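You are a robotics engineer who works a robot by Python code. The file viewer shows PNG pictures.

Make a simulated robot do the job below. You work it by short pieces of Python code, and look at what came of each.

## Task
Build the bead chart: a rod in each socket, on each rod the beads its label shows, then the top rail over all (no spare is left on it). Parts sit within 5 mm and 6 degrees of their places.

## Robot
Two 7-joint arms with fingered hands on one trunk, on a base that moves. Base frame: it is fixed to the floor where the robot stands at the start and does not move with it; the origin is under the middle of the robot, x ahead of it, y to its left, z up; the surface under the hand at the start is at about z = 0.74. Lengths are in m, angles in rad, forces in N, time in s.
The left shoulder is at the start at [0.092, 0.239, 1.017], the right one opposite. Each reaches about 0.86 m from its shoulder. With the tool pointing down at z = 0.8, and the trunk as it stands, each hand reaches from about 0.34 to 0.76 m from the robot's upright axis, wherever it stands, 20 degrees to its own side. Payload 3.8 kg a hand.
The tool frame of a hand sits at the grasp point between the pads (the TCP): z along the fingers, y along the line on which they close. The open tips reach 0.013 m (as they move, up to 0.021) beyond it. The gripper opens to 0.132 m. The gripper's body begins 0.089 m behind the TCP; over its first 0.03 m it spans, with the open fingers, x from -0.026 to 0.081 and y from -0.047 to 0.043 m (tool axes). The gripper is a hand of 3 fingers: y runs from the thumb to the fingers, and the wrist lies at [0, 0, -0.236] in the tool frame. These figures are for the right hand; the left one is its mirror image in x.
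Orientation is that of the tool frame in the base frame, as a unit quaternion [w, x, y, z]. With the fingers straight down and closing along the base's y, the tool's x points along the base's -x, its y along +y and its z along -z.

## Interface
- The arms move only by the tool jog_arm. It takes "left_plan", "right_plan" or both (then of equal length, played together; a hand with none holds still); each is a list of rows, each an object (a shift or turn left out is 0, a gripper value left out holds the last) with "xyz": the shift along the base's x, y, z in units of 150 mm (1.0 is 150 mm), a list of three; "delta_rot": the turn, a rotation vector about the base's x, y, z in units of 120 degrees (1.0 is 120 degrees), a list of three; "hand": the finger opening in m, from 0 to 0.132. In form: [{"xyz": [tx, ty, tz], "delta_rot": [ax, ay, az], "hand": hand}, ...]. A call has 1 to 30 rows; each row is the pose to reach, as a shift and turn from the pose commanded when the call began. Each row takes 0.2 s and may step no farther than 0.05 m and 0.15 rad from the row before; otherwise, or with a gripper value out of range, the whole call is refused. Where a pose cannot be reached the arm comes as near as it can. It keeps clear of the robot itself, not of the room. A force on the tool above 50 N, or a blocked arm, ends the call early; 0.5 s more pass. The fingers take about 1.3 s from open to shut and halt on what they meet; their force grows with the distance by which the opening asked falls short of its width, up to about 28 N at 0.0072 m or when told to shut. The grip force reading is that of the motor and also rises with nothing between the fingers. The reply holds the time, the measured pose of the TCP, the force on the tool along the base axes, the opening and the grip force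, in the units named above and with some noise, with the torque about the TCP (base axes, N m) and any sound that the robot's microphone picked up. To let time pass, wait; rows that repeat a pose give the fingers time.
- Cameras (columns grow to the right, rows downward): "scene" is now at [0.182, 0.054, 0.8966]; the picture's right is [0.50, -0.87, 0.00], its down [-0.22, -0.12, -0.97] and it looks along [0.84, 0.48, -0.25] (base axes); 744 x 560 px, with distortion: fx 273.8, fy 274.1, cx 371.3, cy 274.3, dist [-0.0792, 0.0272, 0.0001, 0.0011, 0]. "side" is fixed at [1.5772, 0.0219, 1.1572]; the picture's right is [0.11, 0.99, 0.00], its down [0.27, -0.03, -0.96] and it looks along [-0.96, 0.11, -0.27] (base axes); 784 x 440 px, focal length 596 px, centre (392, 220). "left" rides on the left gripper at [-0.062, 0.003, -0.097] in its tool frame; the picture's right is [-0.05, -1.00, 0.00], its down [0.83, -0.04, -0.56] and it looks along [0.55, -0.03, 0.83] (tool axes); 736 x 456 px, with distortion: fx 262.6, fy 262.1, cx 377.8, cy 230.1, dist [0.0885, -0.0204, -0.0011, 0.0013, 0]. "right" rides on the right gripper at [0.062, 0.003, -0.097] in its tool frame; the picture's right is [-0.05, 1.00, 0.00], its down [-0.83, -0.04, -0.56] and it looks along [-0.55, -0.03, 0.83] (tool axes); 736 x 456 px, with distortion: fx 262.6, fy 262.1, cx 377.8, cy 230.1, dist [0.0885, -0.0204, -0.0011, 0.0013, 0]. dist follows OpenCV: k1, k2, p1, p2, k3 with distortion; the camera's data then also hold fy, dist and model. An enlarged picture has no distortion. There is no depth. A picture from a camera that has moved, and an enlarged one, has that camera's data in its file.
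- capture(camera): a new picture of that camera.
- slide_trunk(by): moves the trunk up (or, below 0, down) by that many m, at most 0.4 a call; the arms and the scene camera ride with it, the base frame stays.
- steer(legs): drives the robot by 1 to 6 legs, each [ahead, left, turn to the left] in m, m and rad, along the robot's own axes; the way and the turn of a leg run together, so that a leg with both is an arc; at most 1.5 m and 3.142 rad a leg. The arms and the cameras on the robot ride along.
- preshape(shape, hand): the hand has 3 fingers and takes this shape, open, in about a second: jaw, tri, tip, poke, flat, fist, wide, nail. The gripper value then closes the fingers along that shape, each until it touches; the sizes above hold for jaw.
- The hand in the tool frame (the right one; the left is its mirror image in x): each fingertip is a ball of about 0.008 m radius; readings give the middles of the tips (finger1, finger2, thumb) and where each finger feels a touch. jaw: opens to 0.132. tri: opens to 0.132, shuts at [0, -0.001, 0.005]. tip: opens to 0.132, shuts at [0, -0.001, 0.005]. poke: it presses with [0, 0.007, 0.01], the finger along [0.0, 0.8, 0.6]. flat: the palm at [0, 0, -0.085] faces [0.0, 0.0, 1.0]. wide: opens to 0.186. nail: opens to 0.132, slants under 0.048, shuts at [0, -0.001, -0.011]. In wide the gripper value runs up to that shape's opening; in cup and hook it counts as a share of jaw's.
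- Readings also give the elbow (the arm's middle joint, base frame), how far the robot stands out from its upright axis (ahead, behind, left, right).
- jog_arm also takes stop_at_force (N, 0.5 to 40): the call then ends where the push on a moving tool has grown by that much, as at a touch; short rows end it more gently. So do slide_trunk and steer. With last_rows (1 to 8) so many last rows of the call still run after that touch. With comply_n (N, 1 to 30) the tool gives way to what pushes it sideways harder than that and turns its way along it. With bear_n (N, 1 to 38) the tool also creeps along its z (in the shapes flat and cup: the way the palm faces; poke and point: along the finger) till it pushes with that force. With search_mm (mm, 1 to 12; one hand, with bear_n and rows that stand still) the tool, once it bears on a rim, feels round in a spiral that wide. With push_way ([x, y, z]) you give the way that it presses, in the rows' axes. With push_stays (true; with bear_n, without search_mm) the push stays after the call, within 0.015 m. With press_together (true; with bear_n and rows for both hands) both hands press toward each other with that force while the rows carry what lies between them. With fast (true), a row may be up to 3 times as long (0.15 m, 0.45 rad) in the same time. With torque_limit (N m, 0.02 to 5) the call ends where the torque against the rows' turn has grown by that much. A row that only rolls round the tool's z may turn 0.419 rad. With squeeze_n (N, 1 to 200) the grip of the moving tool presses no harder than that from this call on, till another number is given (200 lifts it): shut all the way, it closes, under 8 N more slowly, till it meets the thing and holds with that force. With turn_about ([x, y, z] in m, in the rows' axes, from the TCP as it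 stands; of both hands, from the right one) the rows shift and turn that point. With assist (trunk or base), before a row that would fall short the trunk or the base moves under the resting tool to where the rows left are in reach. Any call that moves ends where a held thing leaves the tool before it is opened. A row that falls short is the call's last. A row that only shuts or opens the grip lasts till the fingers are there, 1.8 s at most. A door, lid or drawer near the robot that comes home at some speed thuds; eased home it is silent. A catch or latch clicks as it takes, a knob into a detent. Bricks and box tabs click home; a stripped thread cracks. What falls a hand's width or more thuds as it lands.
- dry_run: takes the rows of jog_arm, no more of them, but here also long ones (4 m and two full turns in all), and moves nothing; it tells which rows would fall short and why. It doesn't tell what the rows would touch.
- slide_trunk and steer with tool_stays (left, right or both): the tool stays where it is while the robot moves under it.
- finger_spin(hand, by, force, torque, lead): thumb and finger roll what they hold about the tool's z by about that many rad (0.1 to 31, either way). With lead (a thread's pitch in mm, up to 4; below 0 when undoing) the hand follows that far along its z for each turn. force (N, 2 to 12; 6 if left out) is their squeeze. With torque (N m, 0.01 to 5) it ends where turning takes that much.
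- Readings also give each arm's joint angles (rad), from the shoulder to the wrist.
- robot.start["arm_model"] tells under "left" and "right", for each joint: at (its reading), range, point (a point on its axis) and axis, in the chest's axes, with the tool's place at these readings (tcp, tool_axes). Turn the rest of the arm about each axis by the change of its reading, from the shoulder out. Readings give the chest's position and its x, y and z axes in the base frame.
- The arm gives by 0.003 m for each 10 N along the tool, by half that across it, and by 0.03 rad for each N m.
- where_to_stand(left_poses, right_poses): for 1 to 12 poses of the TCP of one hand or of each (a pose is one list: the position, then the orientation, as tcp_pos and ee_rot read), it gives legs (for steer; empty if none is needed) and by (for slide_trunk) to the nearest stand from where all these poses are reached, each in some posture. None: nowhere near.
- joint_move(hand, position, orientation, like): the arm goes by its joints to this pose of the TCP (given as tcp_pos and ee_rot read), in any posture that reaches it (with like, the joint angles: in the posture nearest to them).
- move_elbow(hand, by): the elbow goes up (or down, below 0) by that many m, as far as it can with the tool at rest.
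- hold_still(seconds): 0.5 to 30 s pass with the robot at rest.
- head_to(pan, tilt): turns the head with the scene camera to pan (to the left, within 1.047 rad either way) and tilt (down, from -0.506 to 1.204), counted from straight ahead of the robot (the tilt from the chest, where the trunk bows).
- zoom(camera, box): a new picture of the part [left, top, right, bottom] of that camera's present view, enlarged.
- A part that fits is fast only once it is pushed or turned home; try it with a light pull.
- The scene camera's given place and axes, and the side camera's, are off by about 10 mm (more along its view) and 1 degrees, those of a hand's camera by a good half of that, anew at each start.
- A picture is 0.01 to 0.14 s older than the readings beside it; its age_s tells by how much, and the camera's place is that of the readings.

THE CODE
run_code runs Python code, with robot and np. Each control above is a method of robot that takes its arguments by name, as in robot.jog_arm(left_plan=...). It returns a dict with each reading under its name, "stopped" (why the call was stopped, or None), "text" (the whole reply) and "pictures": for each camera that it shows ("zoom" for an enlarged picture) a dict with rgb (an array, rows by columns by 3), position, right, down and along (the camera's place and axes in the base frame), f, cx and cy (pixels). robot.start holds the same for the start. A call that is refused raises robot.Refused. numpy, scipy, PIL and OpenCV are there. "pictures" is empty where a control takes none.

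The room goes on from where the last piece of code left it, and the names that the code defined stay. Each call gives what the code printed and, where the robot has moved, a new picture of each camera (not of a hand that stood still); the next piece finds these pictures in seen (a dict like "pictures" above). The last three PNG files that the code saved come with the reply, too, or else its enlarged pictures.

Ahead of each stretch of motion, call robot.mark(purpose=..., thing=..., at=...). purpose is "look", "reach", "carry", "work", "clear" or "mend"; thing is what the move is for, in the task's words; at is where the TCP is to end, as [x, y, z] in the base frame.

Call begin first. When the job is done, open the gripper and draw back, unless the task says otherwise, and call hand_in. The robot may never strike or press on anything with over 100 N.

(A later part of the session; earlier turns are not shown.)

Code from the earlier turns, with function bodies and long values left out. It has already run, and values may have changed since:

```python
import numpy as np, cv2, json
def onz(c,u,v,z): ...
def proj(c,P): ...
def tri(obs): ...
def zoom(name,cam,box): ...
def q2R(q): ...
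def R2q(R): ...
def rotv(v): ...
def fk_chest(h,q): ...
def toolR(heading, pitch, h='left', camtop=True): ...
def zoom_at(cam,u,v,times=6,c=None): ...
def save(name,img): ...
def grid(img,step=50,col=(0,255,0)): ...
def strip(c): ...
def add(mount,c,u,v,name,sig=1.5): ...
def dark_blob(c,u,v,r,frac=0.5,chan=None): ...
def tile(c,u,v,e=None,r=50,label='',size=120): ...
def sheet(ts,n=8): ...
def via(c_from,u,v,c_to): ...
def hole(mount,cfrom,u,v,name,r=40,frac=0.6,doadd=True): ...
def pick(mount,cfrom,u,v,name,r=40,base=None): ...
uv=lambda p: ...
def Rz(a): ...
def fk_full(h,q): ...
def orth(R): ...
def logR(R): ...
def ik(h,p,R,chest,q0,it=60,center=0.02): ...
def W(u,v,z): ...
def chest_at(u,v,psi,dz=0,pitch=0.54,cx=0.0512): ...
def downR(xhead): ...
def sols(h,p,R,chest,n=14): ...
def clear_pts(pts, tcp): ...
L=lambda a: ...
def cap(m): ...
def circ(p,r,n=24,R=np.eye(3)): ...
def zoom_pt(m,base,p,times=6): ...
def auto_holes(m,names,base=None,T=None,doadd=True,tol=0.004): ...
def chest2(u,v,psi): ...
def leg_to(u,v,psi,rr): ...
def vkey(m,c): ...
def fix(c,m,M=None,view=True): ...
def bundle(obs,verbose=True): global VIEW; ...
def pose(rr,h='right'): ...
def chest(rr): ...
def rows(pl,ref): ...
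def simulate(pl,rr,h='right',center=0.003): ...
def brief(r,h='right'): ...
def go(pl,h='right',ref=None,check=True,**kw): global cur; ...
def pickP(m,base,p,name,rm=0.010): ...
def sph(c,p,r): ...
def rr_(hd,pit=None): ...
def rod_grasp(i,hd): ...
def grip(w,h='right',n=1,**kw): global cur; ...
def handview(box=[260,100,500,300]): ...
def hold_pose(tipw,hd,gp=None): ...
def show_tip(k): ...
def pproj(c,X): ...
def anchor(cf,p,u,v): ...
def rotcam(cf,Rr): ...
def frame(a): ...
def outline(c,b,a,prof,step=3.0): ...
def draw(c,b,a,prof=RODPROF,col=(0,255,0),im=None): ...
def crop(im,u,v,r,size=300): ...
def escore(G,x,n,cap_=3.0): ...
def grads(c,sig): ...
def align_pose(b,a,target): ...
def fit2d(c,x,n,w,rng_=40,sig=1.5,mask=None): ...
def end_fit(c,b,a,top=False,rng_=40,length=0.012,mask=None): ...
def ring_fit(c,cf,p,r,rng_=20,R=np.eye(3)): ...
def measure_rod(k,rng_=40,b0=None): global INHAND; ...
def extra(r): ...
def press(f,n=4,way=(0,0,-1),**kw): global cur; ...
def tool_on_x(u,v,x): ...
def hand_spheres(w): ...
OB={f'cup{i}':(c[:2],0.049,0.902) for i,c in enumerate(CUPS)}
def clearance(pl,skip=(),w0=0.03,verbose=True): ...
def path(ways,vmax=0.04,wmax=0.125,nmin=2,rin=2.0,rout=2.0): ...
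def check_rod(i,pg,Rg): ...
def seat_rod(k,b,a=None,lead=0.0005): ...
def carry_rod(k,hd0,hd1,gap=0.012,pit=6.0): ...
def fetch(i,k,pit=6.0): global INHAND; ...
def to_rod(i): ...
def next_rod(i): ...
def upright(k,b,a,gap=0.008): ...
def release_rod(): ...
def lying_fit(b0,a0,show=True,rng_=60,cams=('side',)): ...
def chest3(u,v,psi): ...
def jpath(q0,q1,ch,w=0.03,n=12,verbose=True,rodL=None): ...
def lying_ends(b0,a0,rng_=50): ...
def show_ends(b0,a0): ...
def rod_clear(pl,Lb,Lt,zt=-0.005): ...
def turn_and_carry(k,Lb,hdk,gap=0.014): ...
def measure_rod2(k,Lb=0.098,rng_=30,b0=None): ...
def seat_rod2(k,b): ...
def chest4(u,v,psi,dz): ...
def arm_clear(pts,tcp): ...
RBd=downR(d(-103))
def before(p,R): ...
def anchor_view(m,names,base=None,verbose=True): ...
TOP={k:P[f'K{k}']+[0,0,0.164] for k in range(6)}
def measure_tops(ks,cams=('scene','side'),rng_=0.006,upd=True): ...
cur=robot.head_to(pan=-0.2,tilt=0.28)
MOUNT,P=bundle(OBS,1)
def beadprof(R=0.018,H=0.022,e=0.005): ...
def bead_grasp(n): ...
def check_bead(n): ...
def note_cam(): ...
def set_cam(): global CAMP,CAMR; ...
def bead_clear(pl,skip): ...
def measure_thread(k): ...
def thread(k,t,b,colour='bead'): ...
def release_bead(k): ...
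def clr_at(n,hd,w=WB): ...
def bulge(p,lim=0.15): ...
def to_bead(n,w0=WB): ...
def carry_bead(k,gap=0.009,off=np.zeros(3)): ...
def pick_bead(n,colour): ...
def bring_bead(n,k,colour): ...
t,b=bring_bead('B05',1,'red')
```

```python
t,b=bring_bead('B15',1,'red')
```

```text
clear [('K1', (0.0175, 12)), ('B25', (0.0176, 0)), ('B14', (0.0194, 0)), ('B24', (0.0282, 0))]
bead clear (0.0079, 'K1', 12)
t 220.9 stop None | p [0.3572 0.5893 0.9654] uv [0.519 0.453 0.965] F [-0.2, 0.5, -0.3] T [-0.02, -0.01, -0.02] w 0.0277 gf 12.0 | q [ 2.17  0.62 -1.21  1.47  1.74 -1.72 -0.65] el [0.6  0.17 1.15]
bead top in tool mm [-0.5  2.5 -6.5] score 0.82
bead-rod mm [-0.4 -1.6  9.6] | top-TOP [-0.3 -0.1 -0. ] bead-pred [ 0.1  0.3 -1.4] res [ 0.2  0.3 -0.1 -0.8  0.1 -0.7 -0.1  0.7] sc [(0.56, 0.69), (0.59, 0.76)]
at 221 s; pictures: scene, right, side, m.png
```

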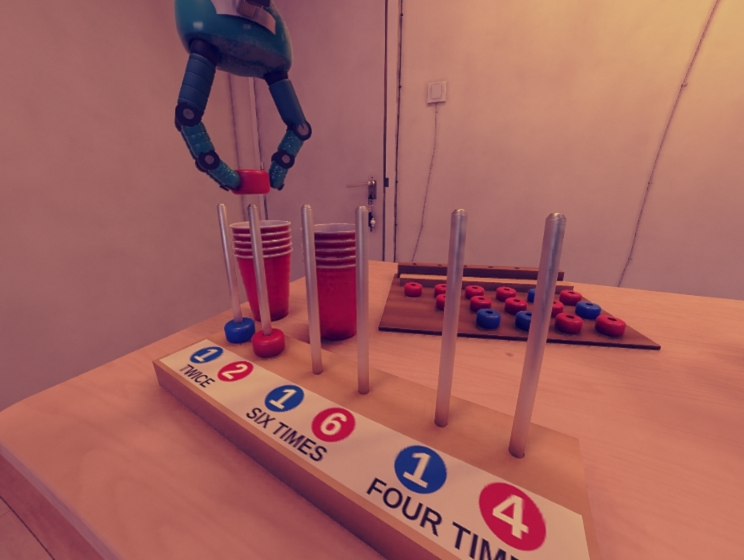

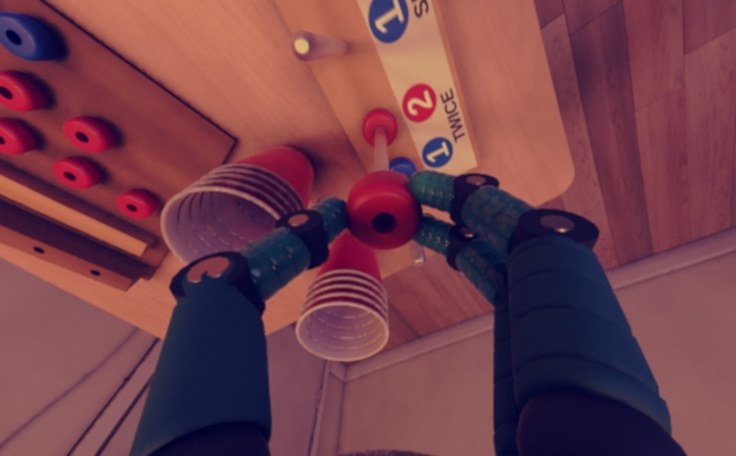

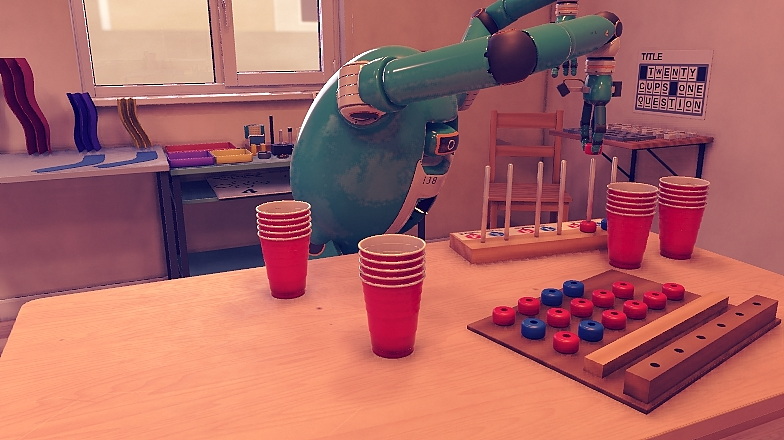

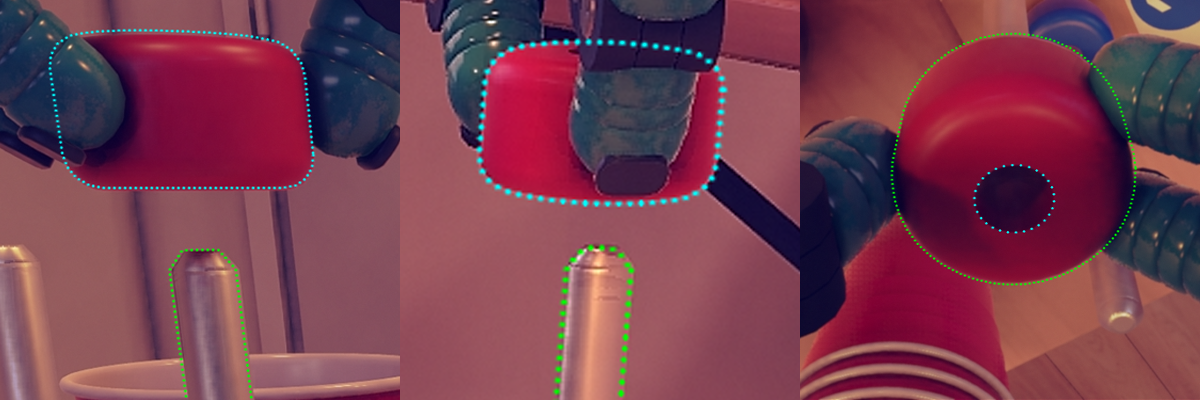

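```python
def cycle(k_prev,n,k,colour):
    global t,b
    if not thread(k_prev,t,b): print('THREAD FAILED'); return
    release_bead(k_prev)
    if n is None: return
    if not pick_bead(n,colour): print('PICK PROBLEM'); return
    t,b=bring_bead(n,k,colour)
cycle(1,'B03',2,'blue')
```

```text
t 222.4 stop None | p [0.3593 0.5931 0.9442] uv [0.523 0.456 0.944] F [0.8, -0.1, 0.0] T [0.01, -0.02, 0.01] w 0.0277 gf 12.1 | q [ 2.13  0.61 -1.22  1.48  1.71 -1.7  -0.65] el [0.61 0.17 1.14]
t 224.0 stop None | p [0.3598 0.5931 0.8694] uv [0.523 0.456 0.869] F [-0.3, 0.2, 0.3] T [-0.01, 0.02, -0.01] w 0.0277 gf 11.8 | q [ 2.02  0.6  -1.3   1.52  1.62 -1.58 -0.64] el [0.61 0.17 1.1 ]
t 226.5 stop None | p [0.3589 0.5929 0.9679] uv [0.522 0.456 0.968] F [-0.6, -0.8, 0.7] T [-0.01, 0.0, 0.03] w 0.0488 gf 0.1 | q [ 2.18  0.61 -1.21  1.45  1.75 -1.73 -0.66] el [0.6  0.17 1.15]
    []
clear [('B03', (0.0091, 12)), ('B13', (0.0145, 13)), ('B02', (0.0155, 13)), ('K1', (0.016, 1))]
t 229.7 stop None | p [0.64   0.4414 0.766 ] uv [0.744 0.226 0.766] F [-0.8, 0.1, -0.1] T [-0.01, -0.02, 0.01] w 0.0518 gf 0.0 | q [ 1.62  1.23 -1.27  1.6   1.54 -1.36 -1.25] el [ 0.65 -0.06  1.06]
t 231.5 stop None | p [0.6399 0.4414 0.7663] uv [0.744 0.226 0.766] F [0.3, 1.0, 0.3] T [-0.01, 0.0, 0.02] w 0.0276 gf 8.8 | q [ 1.62  1.23 -1.27  1.61  1.54 -1.36 -1.25] el [ 0.65 -0.06  1.06]
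   tips [[0.0119, 0.0212, 0.0056], [-0.0121, 0.0234, 0.005], [0.0002, -0.0222, 0.0042]] ['right_touch: [[0.0094, 0.0155, 0.0048], [-0.0096, 0.0165, 0.0054], [-0.0018, -0.0159, 0.0041]]']
bead top in tool mm [-2.8  2.7 -4.9] score 0.83
grip ok True
clear [('K2', (0.0175, 12)), ('B13', (0.018, 0)), ('B02', (0.0194, 0)), ('B12', (0.0283, 0))]
bead clear (0.0079, 'K2', 12)
t 234.4 stop None | p [0.3727 0.5194 0.9644] uv [0.513 0.381 0.964] F [0.6, 1.1, -0.6] T [0.01, 0.03, 0.0] w 0.0276 gf 8.1 | q [ 2.11  0.81 -1.18  1.79  1.79 -1.71 -0.52] el [0.63 0.11 1.15]
bead top in tool mm [-2.2  2.7 -6.5] score 0.67
bead-rod mm [ 1.1  0.8 10. ] | top-TOP [ 0. -0. -0.] bead-pred [-0.5  1.4 -0. ] res [ 0.3  0.3 -0.  -1.2 -0.  -0.5 -0.1  1.3] sc [(0.47, 0.65), (0.62, 0.86)]
at 234 s; pictures: scene, right, side, g.png, m.png
```

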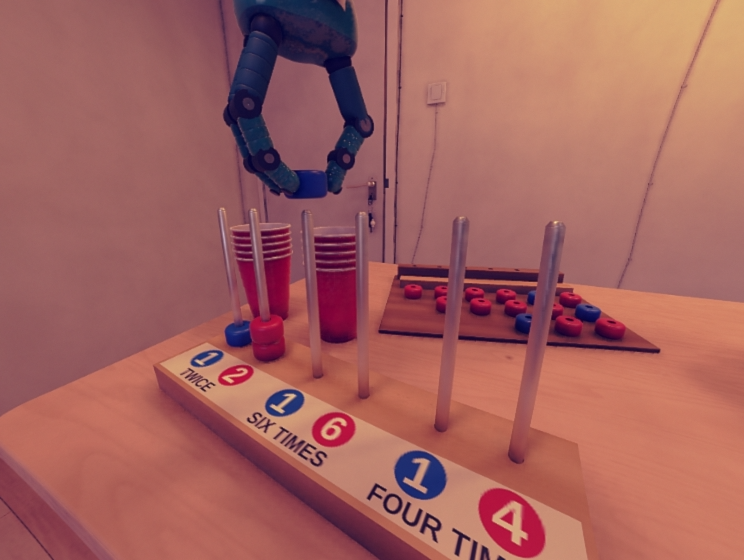

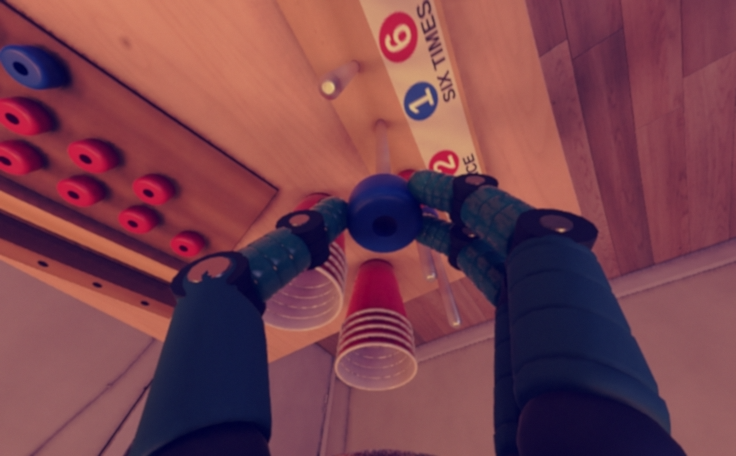

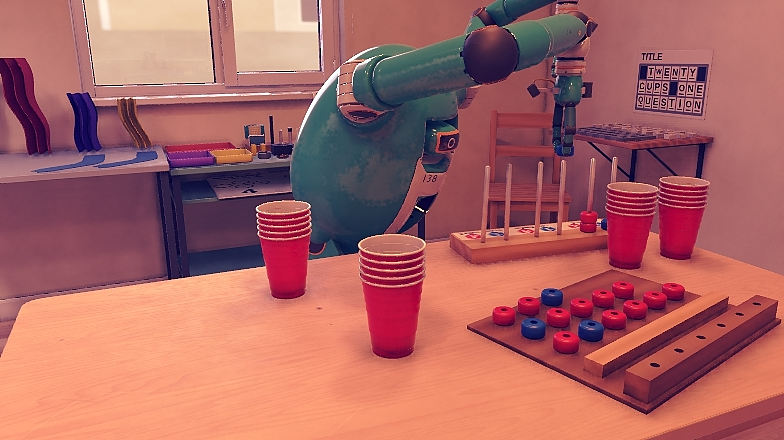

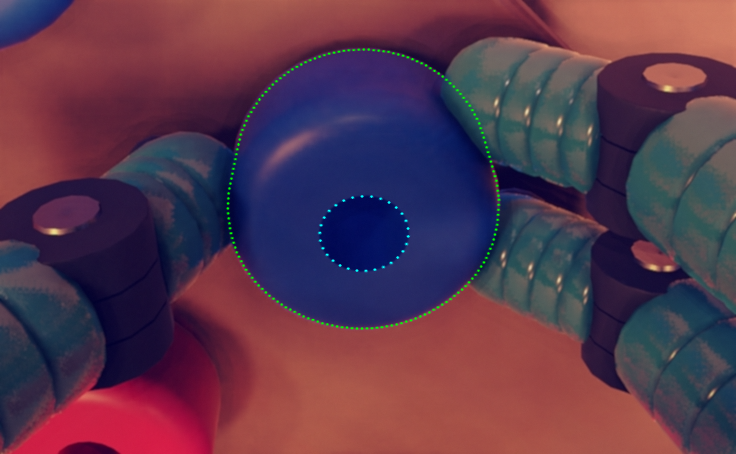

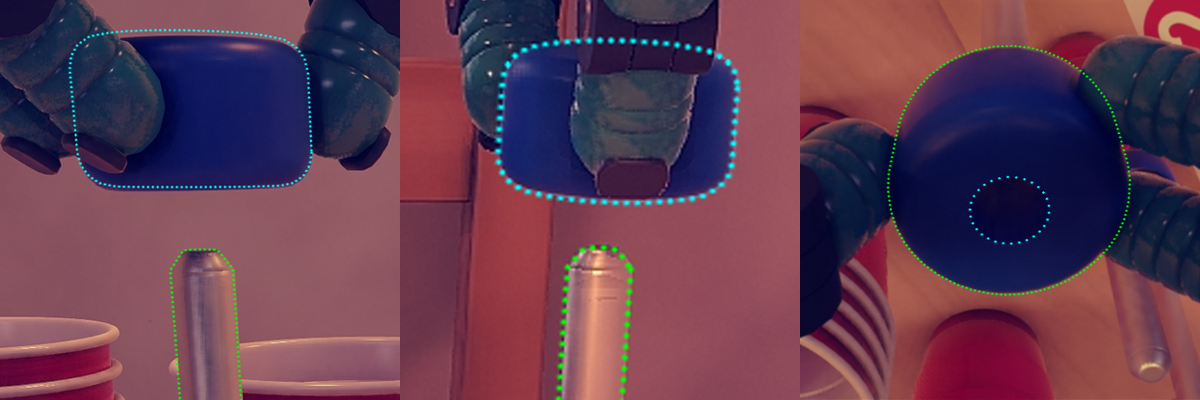

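```python
cycle(2,'B14',3,'red')
```

```text
t 235.9 stop None | p [0.3705 0.5197 0.9439] uv [0.511 0.382 0.944] F [-0.4, -0.7, -0.8] T [0.0, 0.0, 0.02] w 0.0276 gf 8.1 | q [ 2.07  0.8  -1.19  1.82  1.75 -1.68 -0.51] el [0.63 0.11 1.14]
t 237.6 stop None | p [0.3705 0.519  0.8693] uv [0.511 0.382 0.869] F [0.2, 0.4, 0.0] T [0.02, 0.01, 0.0] w 0.0276 gf 8.6 | q [ 1.97  0.78 -1.28  1.86  1.63 -1.57 -0.49] el [0.64 0.11 1.1 ]
t 240.1 stop None | p [0.3709 0.5168 0.967 ] uv [0.51  0.38  0.967] F [-0.1, 0.7, 0.5] T [0.01, -0.01, -0.03] w 0.0489 gf 0.0 | q [ 2.14  0.82 -1.18  1.8   1.81 -1.71 -0.52] el [0.63 0.11 1.16]
    []
clear [('B14', (0.0091, 11)), ('B24', (0.0141, 12)), ('B13', (0.0156, 12)), ('K2', (0.0161, 1))]
t 243.1 stop None | p [0.6605 0.5233 0.765 ] uv [0.788 0.298 0.765] F [0.3, 0.0, -0.9] T [0.01, 0.02, 0.01] w 0.0516 gf 0.1 | q [ 1.71  0.97 -1.27  1.2   1.54 -1.42 -1.4 ] el [0.65 0.03 1.05]
t 244.6 stop None | p [0.6603 0.5234 0.7655] uv [0.788 0.298 0.766] F [-0.1, 0.4, -0.1] T [0.02, 0.03, -0.01] w 0.0287 gf 8.6 | q [ 1.71  0.97 -1.27  1.2   1.54 -1.42 -1.4 ] el [0.65 0.03 1.05]
   tips [[0.0118, 0.0196, 0.0049], [-0.012, 0.0206, 0.0049], [0.0001, -0.0259, 0.0038]] ['right_touch: [[0.0085, 0.0142, 0.0046], [-0.0089, 0.0151, 0.0039], [-0.0023, -0.0182, 0.0039]]']
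bead top in tool mm [-2.4  0.1 -5.7] score 0.75
grip ok True
clear [('K3', (0.0175, 12)), ('B24', (0.0175, 0)), ('B13', (0.0195, 0)), ('B23', (0.0282, 0))]
bead clear (0.0079, 'K3', 12)
t 247.6 stop None | p [0.3821 0.4646 0.9642] uv [0.505 0.326 0.964] F [0.0, -0.2, 0.0] T [0.01, 0.01, 0.01] w 0.0274 gf 12.2 | q [ 2.09  0.96 -1.14  2.01  1.84 -1.69 -0.45] el [0.65 0.07 1.15]
bead top in tool mm [-3.1  1.2 -6.5] score 0.76
bead-rod mm [0.5 0.  9.5] | top-TOP [ 0.3 -0.2  0. ] bead-pred [-0.2  1.3 -0.3] res [-0.   0.1  0.1  0.1 -0.2  0.  -0.  -0.2] sc [(0.46, 0.57), (0.77, 0.73)]
at 248 s; pictures: scene, right, side, g.png, m.png
```

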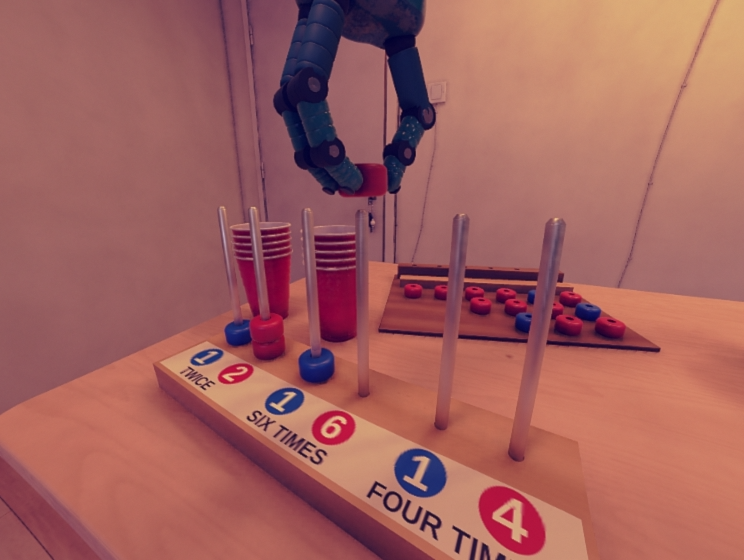

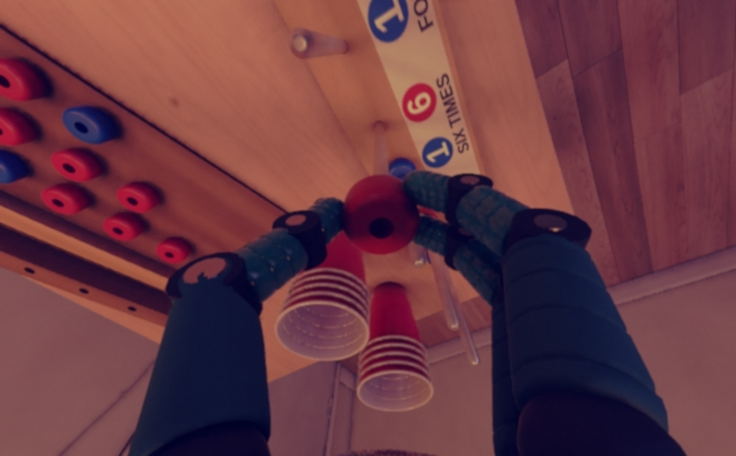

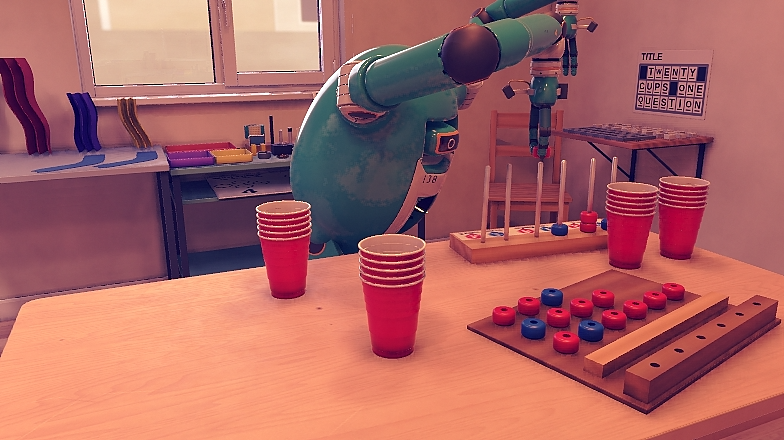

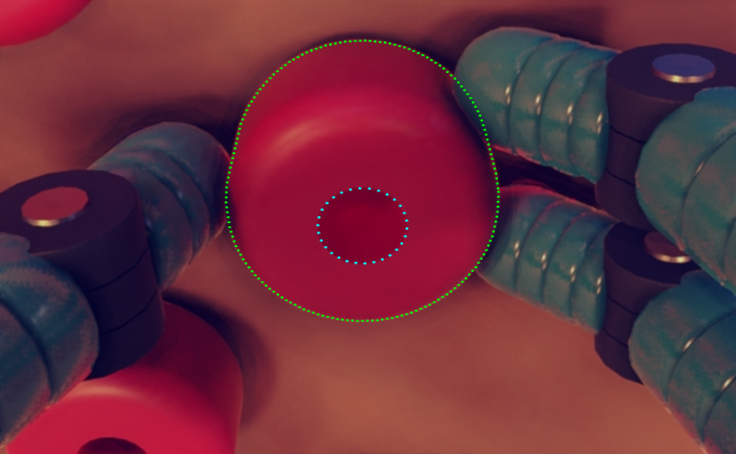

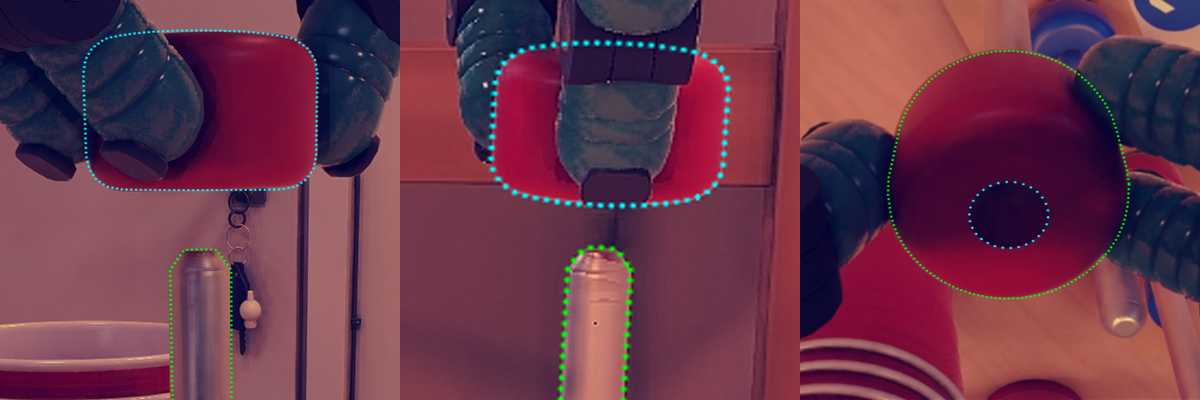

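```python
cycle(3,'B24',3,'red')
```

```text
t 249.0 stop None | p [0.3834 0.4647 0.9453] uv [0.507 0.326 0.945] F [-0.6, 0.5, -0.1] T [0.02, -0.01, 0.0] w 0.0274 gf 11.9 | q [ 2.05  0.96 -1.16  2.03  1.8  -1.67 -0.44] el [0.65 0.06 1.14]
t 250.8 stop None | p [0.3812 0.4644 0.869 ] uv [0.504 0.327 0.869] F [-0.4, -0.1, 0.5] T [-0.03, 0.01, 0.02] w 0.0274 gf 11.7 | q [ 1.95  0.93 -1.26  2.08  1.65 -1.56 -0.42] el [0.65 0.07 1.11]
t 253.3 stop None | p [0.3819 0.4664 0.9702] uv [0.506 0.328 0.97 ] F [0.5, 0.0, 0.6] T [-0.01, 0.02, 0.02] w 0.0494 gf 0.0 | q [ 2.12  0.96 -1.15  2.    1.86 -1.69 -0.45] el [0.64 0.07 1.16]
    []
clear [('B25', (0.0047, 13)), ('B24', (0.0091, 12)), ('K3', (0.0146, 1)), ('B23', (0.0156, 13))]
t 256.4 stop None | p [0.7077 0.5526 0.7669] uv [0.842 0.311 0.767] F [0.7, -0.7, -1.0] T [-0.05, -0.01, 0.01] w 0.0518 gf 0.0 | q [ 1.76  0.79 -1.25  0.74  1.54 -1.44 -1.67] el [0.64 0.09 1.04]
t 257.9 stop None | p [0.7076 0.5526 0.7667] uv [0.842 0.311 0.767] F [0.7, 0.0, -0.1] T [0.0, -0.05, 0.0] w 0.0276 gf 8.7 | q [ 1.76  0.79 -1.25  0.74  1.54 -1.44 -1.67] el [0.64 0.09 1.04]
   tips [[0.0119, 0.0209, 0.0052], [-0.0119, 0.0222, 0.0058], [0.0004, -0.022, 0.004]] ['right_touch: [[0.0095, 0.0147, 0.0054], [-0.0093, 0.0178, 0.0052], [-0.0024, -0.0161, 0.0042]]']
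bead top in tool mm [-2.9  2.4 -4.5] score 0.77
grip ok True
clear [('B25', (0.0093, 0)), ('K3', (0.0175, 13)), ('B23', (0.0195, 0)), ('K2', (0.0295, 13))]
bead clear (0.0079, 'K3', 13)
t 261.2 stop None | p [0.3808 0.4658 0.9644] uv [0.504 0.328 0.964] F [-0.8, -0.5, -0.2] T [-0.01, 0.0, 0.0] w 0.0272 gf 8.4 | q [ 2.1   0.96 -1.15  2.    1.85 -1.69 -0.45] el [0.65 0.07 1.16]
bead top in tool mm [-3.2  2.1 -6.5] score 0.65
bead-rod mm [-0.9  1.9  9.6] | top-TOP [ 0.4 -0.4  0. ] bead-pred [-0.   1.6 -0.3] res [-0.1  0.1  0.1  0.3 -0.2 -0.  -0.1 -0.4] sc [(0.47, 0.63), (0.77, 0.71)]
at 261 s; pictures: scene, side, g.png, m.png
```

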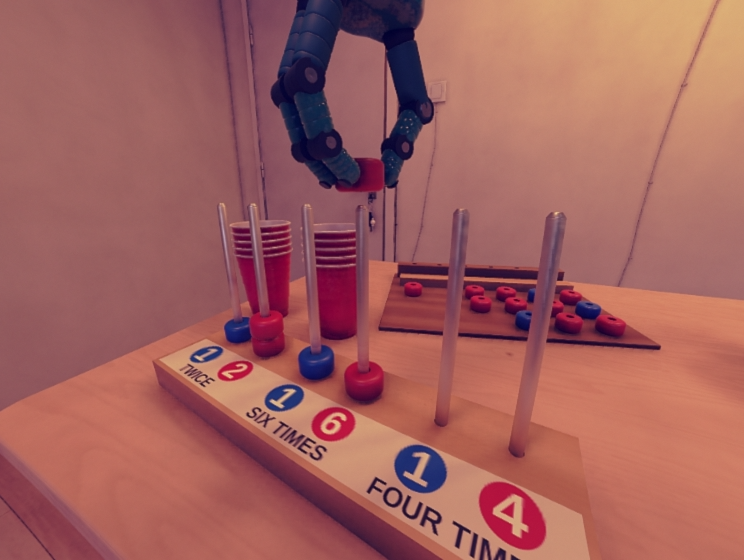

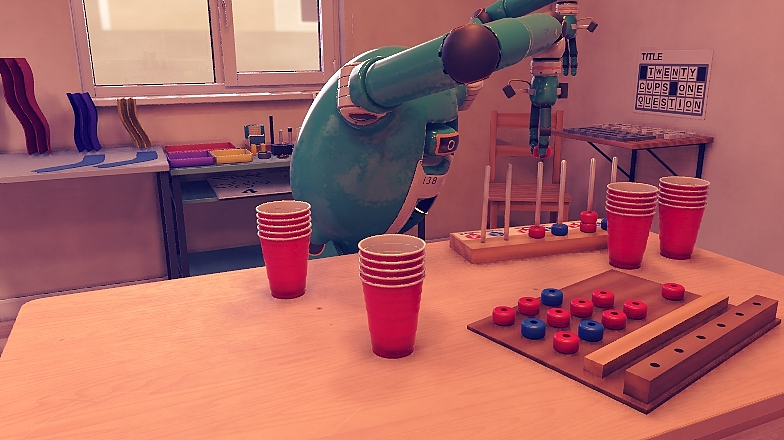

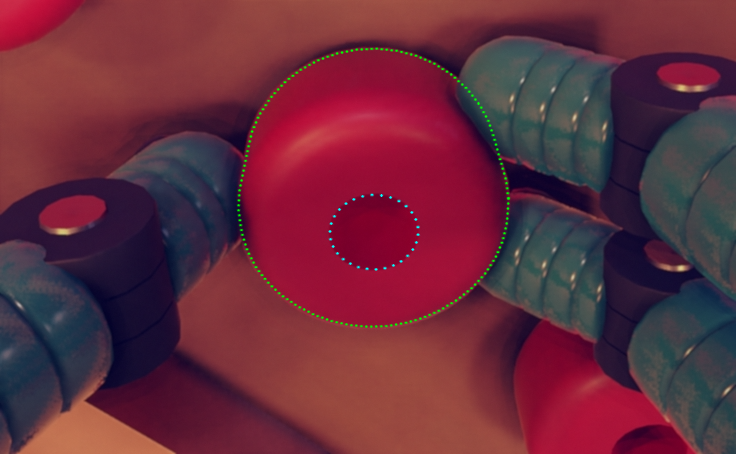

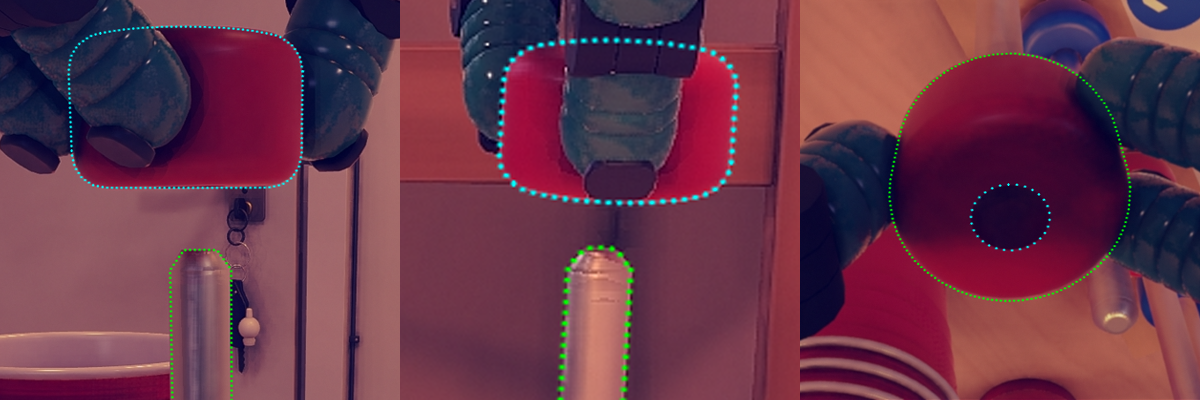

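```python
for n in list(OB):
    if n[0]=='B': P[n]=P[n]+[0.0004,0.0017,0]
cycle(3,'B13',3,'red')
```

```text
t 262.6 stop None | p [0.3826 0.4637 0.9433] uv [0.505 0.325 0.943] F [0.0, -0.2, 0.0] T [0.01, 0.07, 0.02] w 0.0272 gf 8.7 | q [ 2.06  0.96 -1.17  2.03  1.81 -1.66 -0.44] el [0.65 0.07 1.14]
t 264.2 stop None | p [0.3818 0.4643 0.8685] uv [0.505 0.326 0.868] F [0.0, 0.4, -0.2] T [0.01, 0.03, 0.02] w 0.0272 gf 9.1 | q [ 1.95  0.94 -1.26  2.08  1.65 -1.56 -0.42] el [0.65 0.06 1.11]
t 266.7 stop None | p [0.383  0.4642 0.9695] uv [0.506 0.326 0.97 ] F [-0.2, 0.7, 0.2] T [0.0, 0.0, -0.01] w 0.0491 gf 0.1 | q [ 2.12  0.97 -1.15  2.01  1.87 -1.69 -0.45] el [0.64 0.06 1.16]
    []
clear [('B13', (0.0085, 11)), ('B23', (0.0125, 12)), ('K3', (0.0146, 1)), ('B22', (0.0167, 12))]
t 269.8 stop None | p [0.6893 0.4729 0.7665] uv [0.8   0.241 0.766] F [-0.3, -0.1, 0.0] T [-0.02, 0.01, 0.02] w 0.0512 gf 0.0 | q [ 1.65  1.11 -1.24  1.3   1.55 -1.4  -1.44] el [ 0.66 -0.02  1.05]
t 271.5 stop None | p [0.6893 0.4729 0.7666] uv [0.8   0.241 0.767] F [0.2, 0.2, 0.0] T [-0.02, 0.01, -0.01] w 0.0271 gf 9.7 | q [ 1.65  1.11 -1.24  1.3   1.55 -1.4  -1.44] el [ 0.66 -0.02  1.05]
   tips [[0.0124, 0.0227, 0.0051], [-0.0121, 0.0209, 0.0062], [0.0002, -0.0224, 0.0031]] ['right_touch: [[0.0094, 0.0159, 0.0051], [-0.0093, 0.0163, 0.0065], [0.0009, -0.0162, 0.0038]]']
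bead top in tool mm [-0.5  2.2 -4.6] score 0.75
grip ok True
clear [('B23', (0.0159, 0)), ('K3', (0.0175, 13)), ('B12', (0.0212, 0)), ('B22', (0.0281, 0))]
bead clear (0.0079, 'K3', 13)
t 274.7 stop None | p [0.382  0.465  0.9644] uv [0.505 0.327 0.964] F [-0.4, -0.1, 0.0] T [-0.01, -0.02, -0.01] w 0.0268 gf 11.6 | q [ 2.08  0.95 -1.14  2.01  1.84 -1.69 -0.45] el [0.64 0.07 1.15]
bead top in tool mm [ 0.3  1.9 -6.5] score 0.82
bead-rod mm [-1.  -1.7  9.2] | top-TOP [ 0.5 -0.1  0. ] bead-pred [-1.2 -0.8 -0.7] res [-0.1 -0.1  0.2  0.4  0.1 -0.   0.2 -0.5] sc [(0.46, 0.62), (0.76, 0.71)]
at 275 s; pictures: scene, side, g.png, m.png
```

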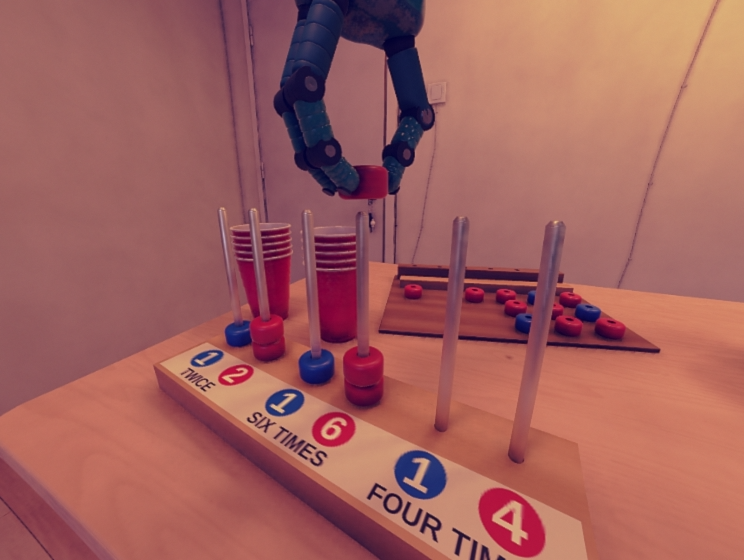

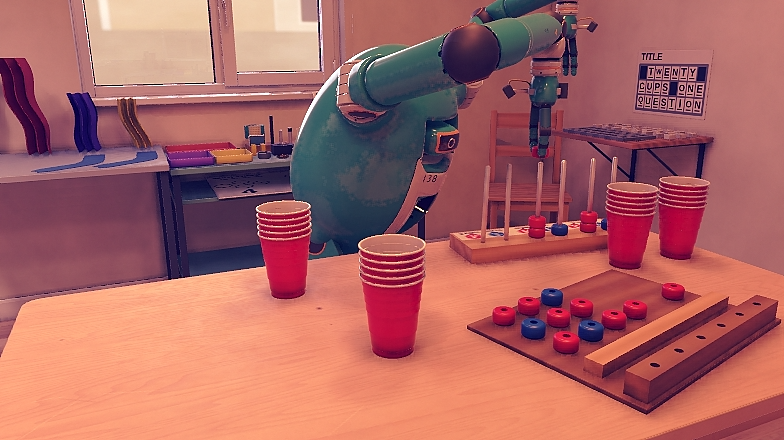

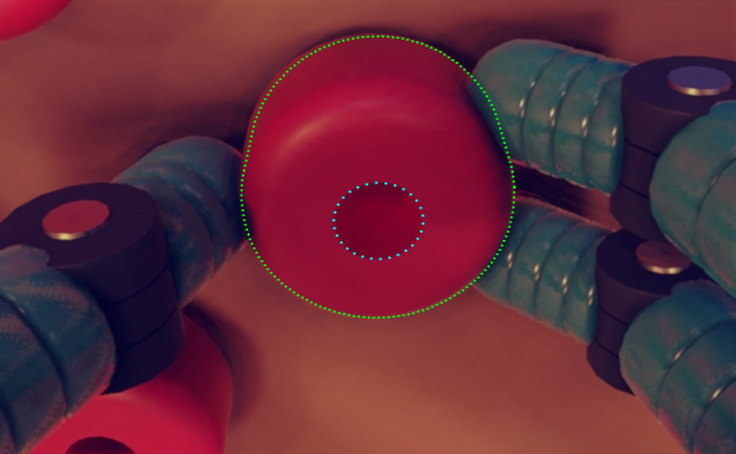

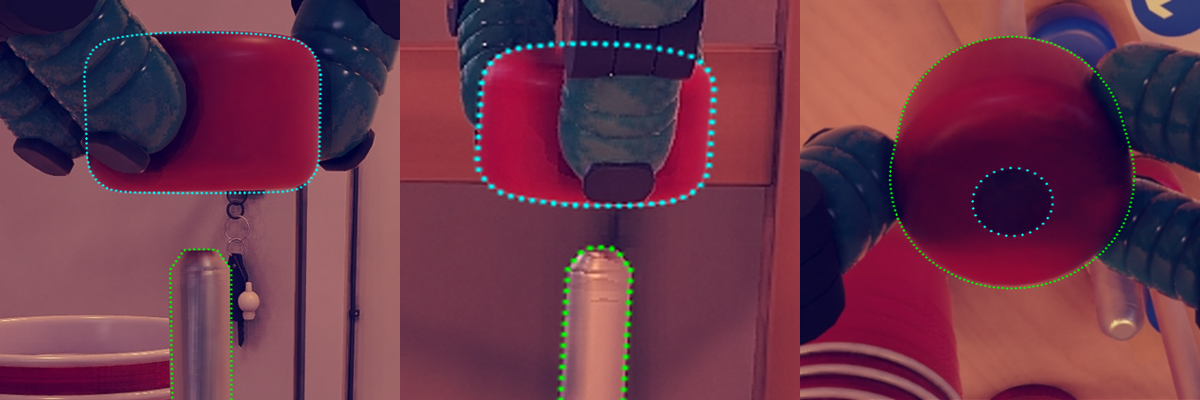

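```python
cycle(3,'B23',3,'red')
```

```text
t 276.0 stop None | p [0.3829 0.4675 0.9444] uv [0.507 0.329 0.944] F [-0.7, -0.2, 0.7] T [-0.02, 0.01, 0.0] w 0.0268 gf 12.2 | q [ 2.05  0.95 -1.16  2.02  1.8  -1.67 -0.45] el [0.65 0.07 1.15]
t 277.5 stop None | p [0.3809 0.4648 0.8684] uv [0.504 0.327 0.868] F [-0.7, 0.4, 0.3] T [0.02, 0.05, -0.01] w 0.0268 gf 11.6 | q [ 1.95  0.93 -1.26  2.07  1.65 -1.56 -0.43] el [0.65 0.07 1.11]
t 279.9 stop None | p [0.3808 0.468  0.9703] uv [0.505 0.33  0.97 ] F [-0.7, -0.2, -0.3] T [0.02, 0.06, 0.03] w 0.0488 gf 0.0 | q [ 2.11  0.95 -1.15  2.    1.86 -1.69 -0.46] el [0.64 0.07 1.16]
    []
clear [('B23', (0.0085, 12)), ('K3', (0.0147, 1)), ('B22', (0.0171, 13)), ('K2', (0.0263, 1))]
t 283.0 stop None | p [0.741  0.5032 0.7668] uv [0.859 0.254 0.767] F [-0.2, -0.4, -0.4] T [-0.02, 0.01, 0.0] w 0.0513 gf 0.0 | q [ 1.71  0.94 -1.24  0.87  1.56 -1.43 -1.7 ] el [0.66 0.04 1.04]
t 284.7 stop None | p [0.7408 0.5032 0.7669] uv [0.859 0.254 0.767] F [0.2, -0.6, 0.8] T [0.0, -0.01, 0.0] w 0.0277 gf 11.7 | q [ 1.71  0.94 -1.24  0.87  1.56 -1.43 -1.7 ] el [0.66 0.04 1.04]
   tips [[0.0121, 0.0231, 0.0046], [-0.0118, 0.0216, 0.0045], [0.0, -0.0207, 0.0037]] ['right_touch: [[0.0092, 0.0167, 0.0052], [-0.0101, 0.0166, 0.005], [0.0012, -0.0153, 0.0034]]']
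bead top in tool mm [ 0.3  3.5 -4.3] score 0.8
grip ok True
clear [('K3', (0.0175, 14)), ('B22', (0.0211, 0)), ('K2', (0.0295, 14)), ('B12', (0.0505, 0))]
bead clear (0.0079, 'K3', 14)
t 288.1 stop None | p [0.3815 0.4645 0.9625] uv [0.505 0.327 0.962] F [-0.2, 0.9, 0.2] T [0.03, -0.03, 0.0] w 0.0272 gf 12.4 | q [ 2.07  0.95 -1.14  2.01  1.83 -1.7  -0.45] el [0.64 0.06 1.15]
bead top in tool mm [ 1.4  3.5 -6.5] score 0.81
bead-rod mm [-2.2 -2.8  7.6] | top-TOP [ 0.6 -0.1  0. ] bead-pred [-1.8 -1.4 -0.4] res [-0.1 -0.1  0.1  0.2  0.2  0.1  0.2 -0.2] sc [(0.46, 0.66), (0.71, 0.76)]
at 288 s; pictures: scene, side, g.png, m.png
```

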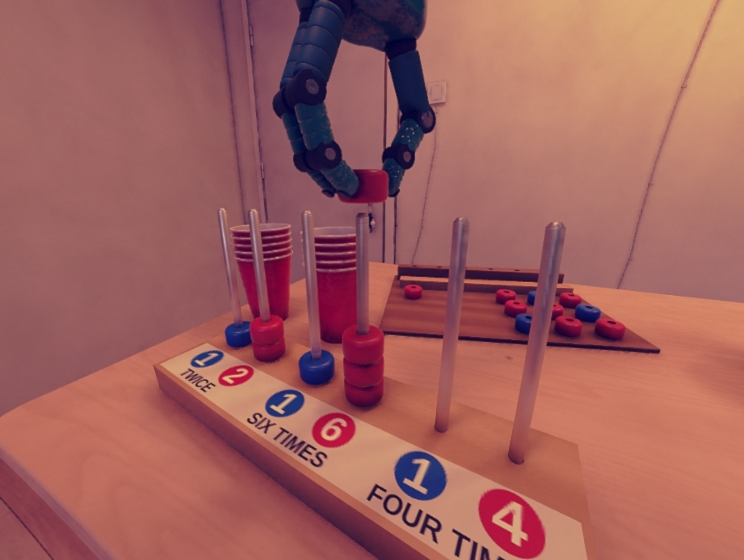

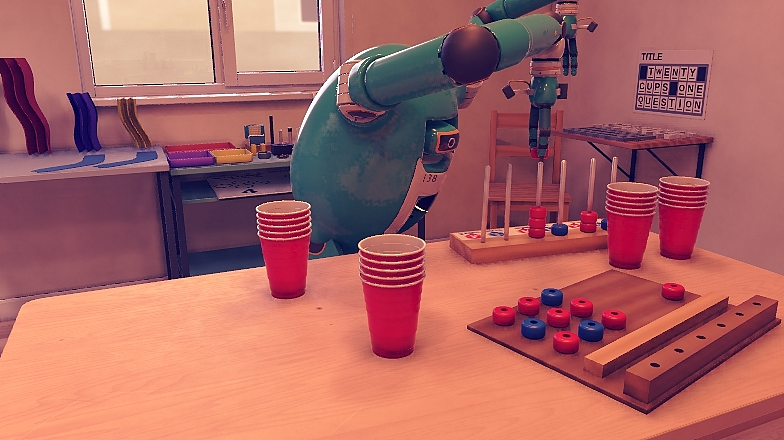

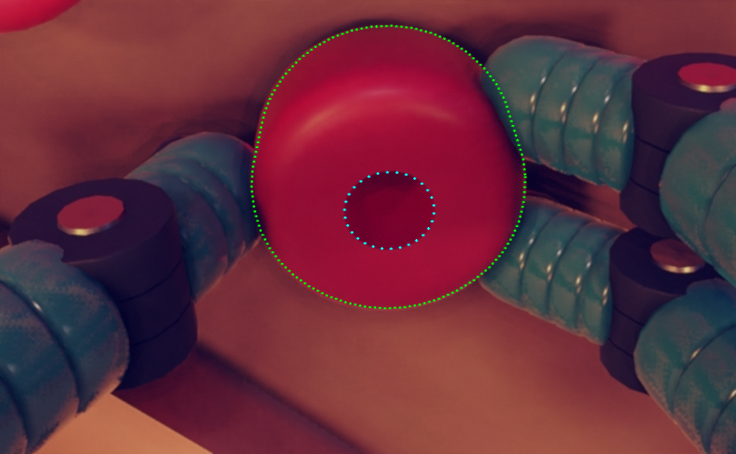

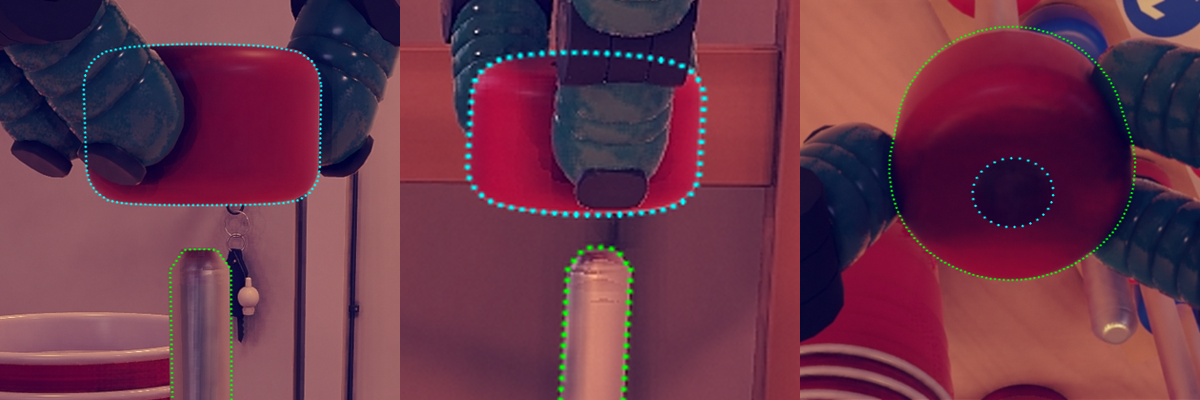

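```python
def pick_bead(n,colour):
    global BT
    pl,pg=to_bead(n); c=clearance(pl); assert c>0.004,c
    robot.mark(purpose='reach',thing=colour+' bead',at=L(pg)); go(pl)
    if cur['stopped'] or np.linalg.norm(cur['right_wrist_force'])>3: extra(cur); return False
    grip(0.0,squeeze_n=12)
    tc=cur.get('right_touch'); ok=0.025<cur['right_grip_width']<0.033 and tc is not None and all(t is not None for t in tc)
    BT,im=check_bead(n); save('g',im); print('grip ok',ok)
    return ok
def bring_bead(n,k,colour):
    off=-RBd@np.array([0.8*np.clip(BT[0]+0.001,-0.003,0.003),0.5*np.clip(BT[1]-0.0023,-0.002,0.002)+0.0004,0])
    OB.pop(n,None); pl,pe=carry_bead(k,off=off); c=clearance(pl,w0=0.029); bc=bead_clear(pl,()); assert c>0.004 and bc>0.006,(c,bc)
    robot.mark(purpose='carry',thing=colour+' bead',at=L(pe-[0,0,0.09])); go(pl)
    if cur['stopped']: extra(cur); return None,None
    return measure_thread(k)
TOP[3]=TOP[3]+[0.0005,-0.0002,0]
cycle(3,'B12',3,'red')
```

```text
t 289.4 stop None | p [0.384  0.4685 0.946 ] uv [0.508 0.33  0.946] F [0.0, 0.1, 0.5] T [0.0, -0.04, 0.03] w 0.0272 gf 11.8 | q [ 2.04  0.95 -1.16  2.01  1.79 -1.67 -0.46] el [0.65 0.06 1.14]
t 291.1 stop None | p [0.3823 0.4685 0.8711] uv [0.507 0.33  0.871] F [0.1, 0.6, -0.7] T [-0.02, -0.04, 0.06] w 0.0274 gf 11.6 | q [ 1.94  0.92 -1.25  2.06  1.64 -1.56 -0.44] el [0.65 0.07 1.1 ]
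t 293.5 stop None | p [0.3847 0.4698 0.9708] uv [0.509 0.331 0.971] F [-0.3, 0.1, -0.8] T [-0.02, 0.04, 0.01] w 0.0495 gf 0.0 | q [ 2.11  0.96 -1.15  1.99  1.86 -1.7  -0.46] el [0.64 0.07 1.16]
    []
clear [('B02', (0.0051, 13)), ('B12', (0.0085, 12)), ('B22', (0.0126, 13)), ('K3', (0.0147, 1))]
t 296.7 stop None | p [0.7243 0.4239 0.7657] uv [0.819 0.184 0.766] F [0.3, 1.0, -0.1] T [0.04, -0.01, 0.01] w 0.0515 gf 0.1 | q [ 1.59  1.24 -1.24  1.34  1.58 -1.37 -1.54] el [ 0.66 -0.06  1.06]
t 298.2 stop None | p [0.7242 0.424  0.7657] uv [0.819 0.184 0.766] F [0.1, 0.0, 0.9] T [-0.01, 0.02, 0.0] w 0.0272 gf 5.6 | q [ 1.59  1.24 -1.24  1.34  1.58 -1.37 -1.54] el [ 0.66 -0.06  1.06]
   tips [[0.0113, 0.0232, 0.0056], [-0.012, 0.02, 0.0058], [-0.0004, -0.0247, 0.0041]] ['right_touch: [[0.0102, 0.0169, 0.0059], -, [0.0027, -0.0169, 0.0039]]']
bead top in tool mm [ 3.3  0.6 -5.5] score 0.76
grip ok False
PICK PROBLEM
at 298 s; pictures: scene, right, side, g.png
```

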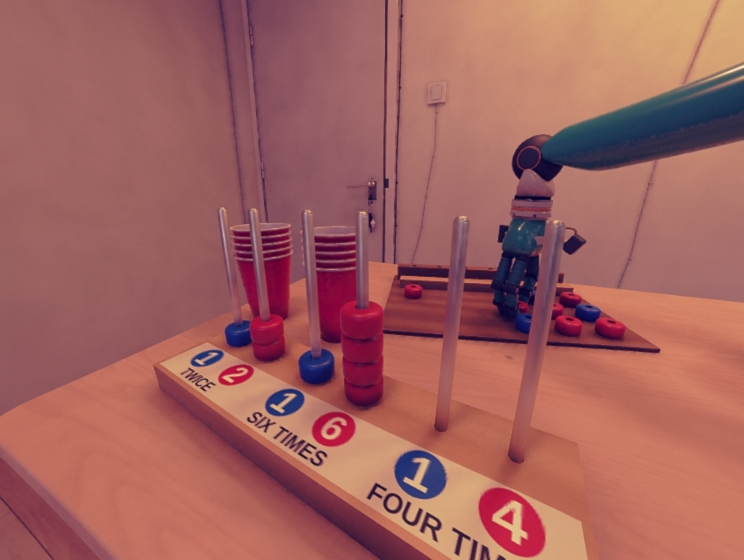

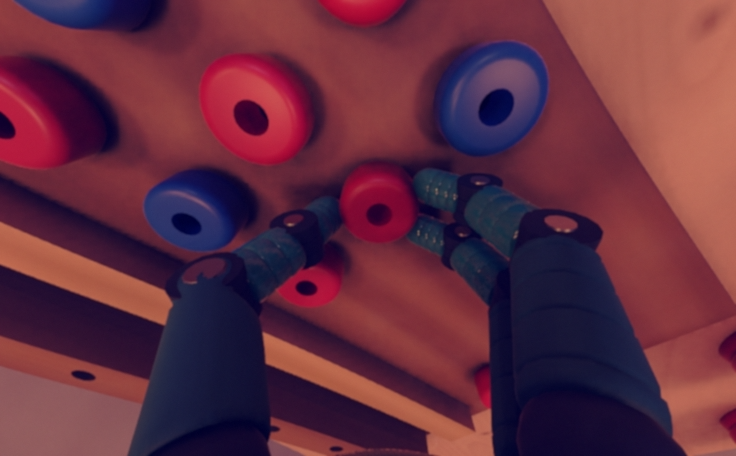

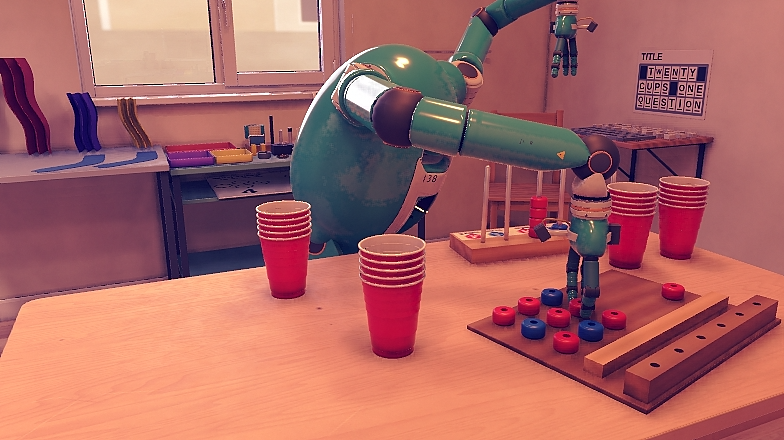

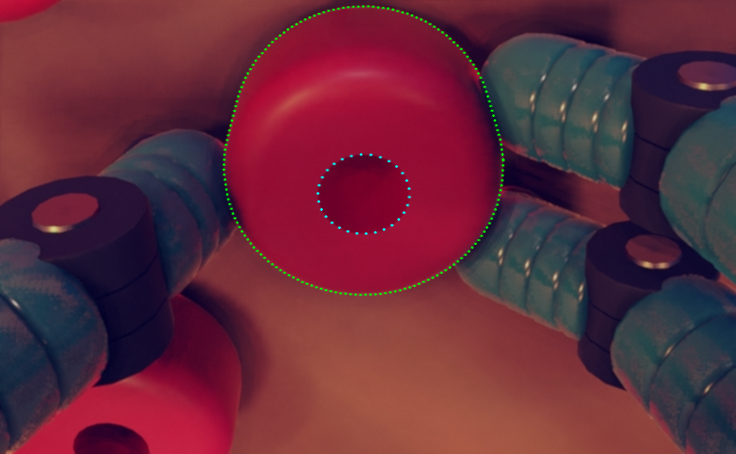

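```python
r=robot.capture(camera='right'); print(r['text'])
```

```text
taken
at 298 s; pictures: none, as the robot has not moved
```

```python
t,b=bring_bead('B12',3,'red'); print(cur.get('right_touch'))
```

```text
clear [('B02', (0.0092, 0)), ('B22', (0.016, 0)), ('K3', (0.0169, 14)), ('B11', (0.0211, 0))]
bead clear (0.0079, 'K3', 14)
t 301.6 stop None | p [0.381  0.4695 0.9634] uv [0.506 0.331 0.963] F [-1.5, -0.9, 0.6] T [0.02, 0.0, -0.02] w 0.0261 gf 11.5 | q [ 2.08  0.95 -1.15  2.    1.83 -1.69 -0.45] el [0.64 0.07 1.15]
bead top in tool mm [ 3.5  1.1 -6.5] score 0.64
bead-rod mm [-0.3 -2.3  8.5] | top-TOP [-0.1  0.4  0. ] bead-pred [ 0.4 -5.6 -0.4] res [-0.2 -0.1 -0.1  0.2  0.1  0.   0.1 -0.3] sc [(0.46, 0.6), (0.76, 0.7)]
[[0.0103, 0.0158, 0.0051], [-0.0093, 0.0132, 0.005], [0.0017, -0.0157, 0.0035]]
at 302 s; pictures: scene, right, side, m.png
```

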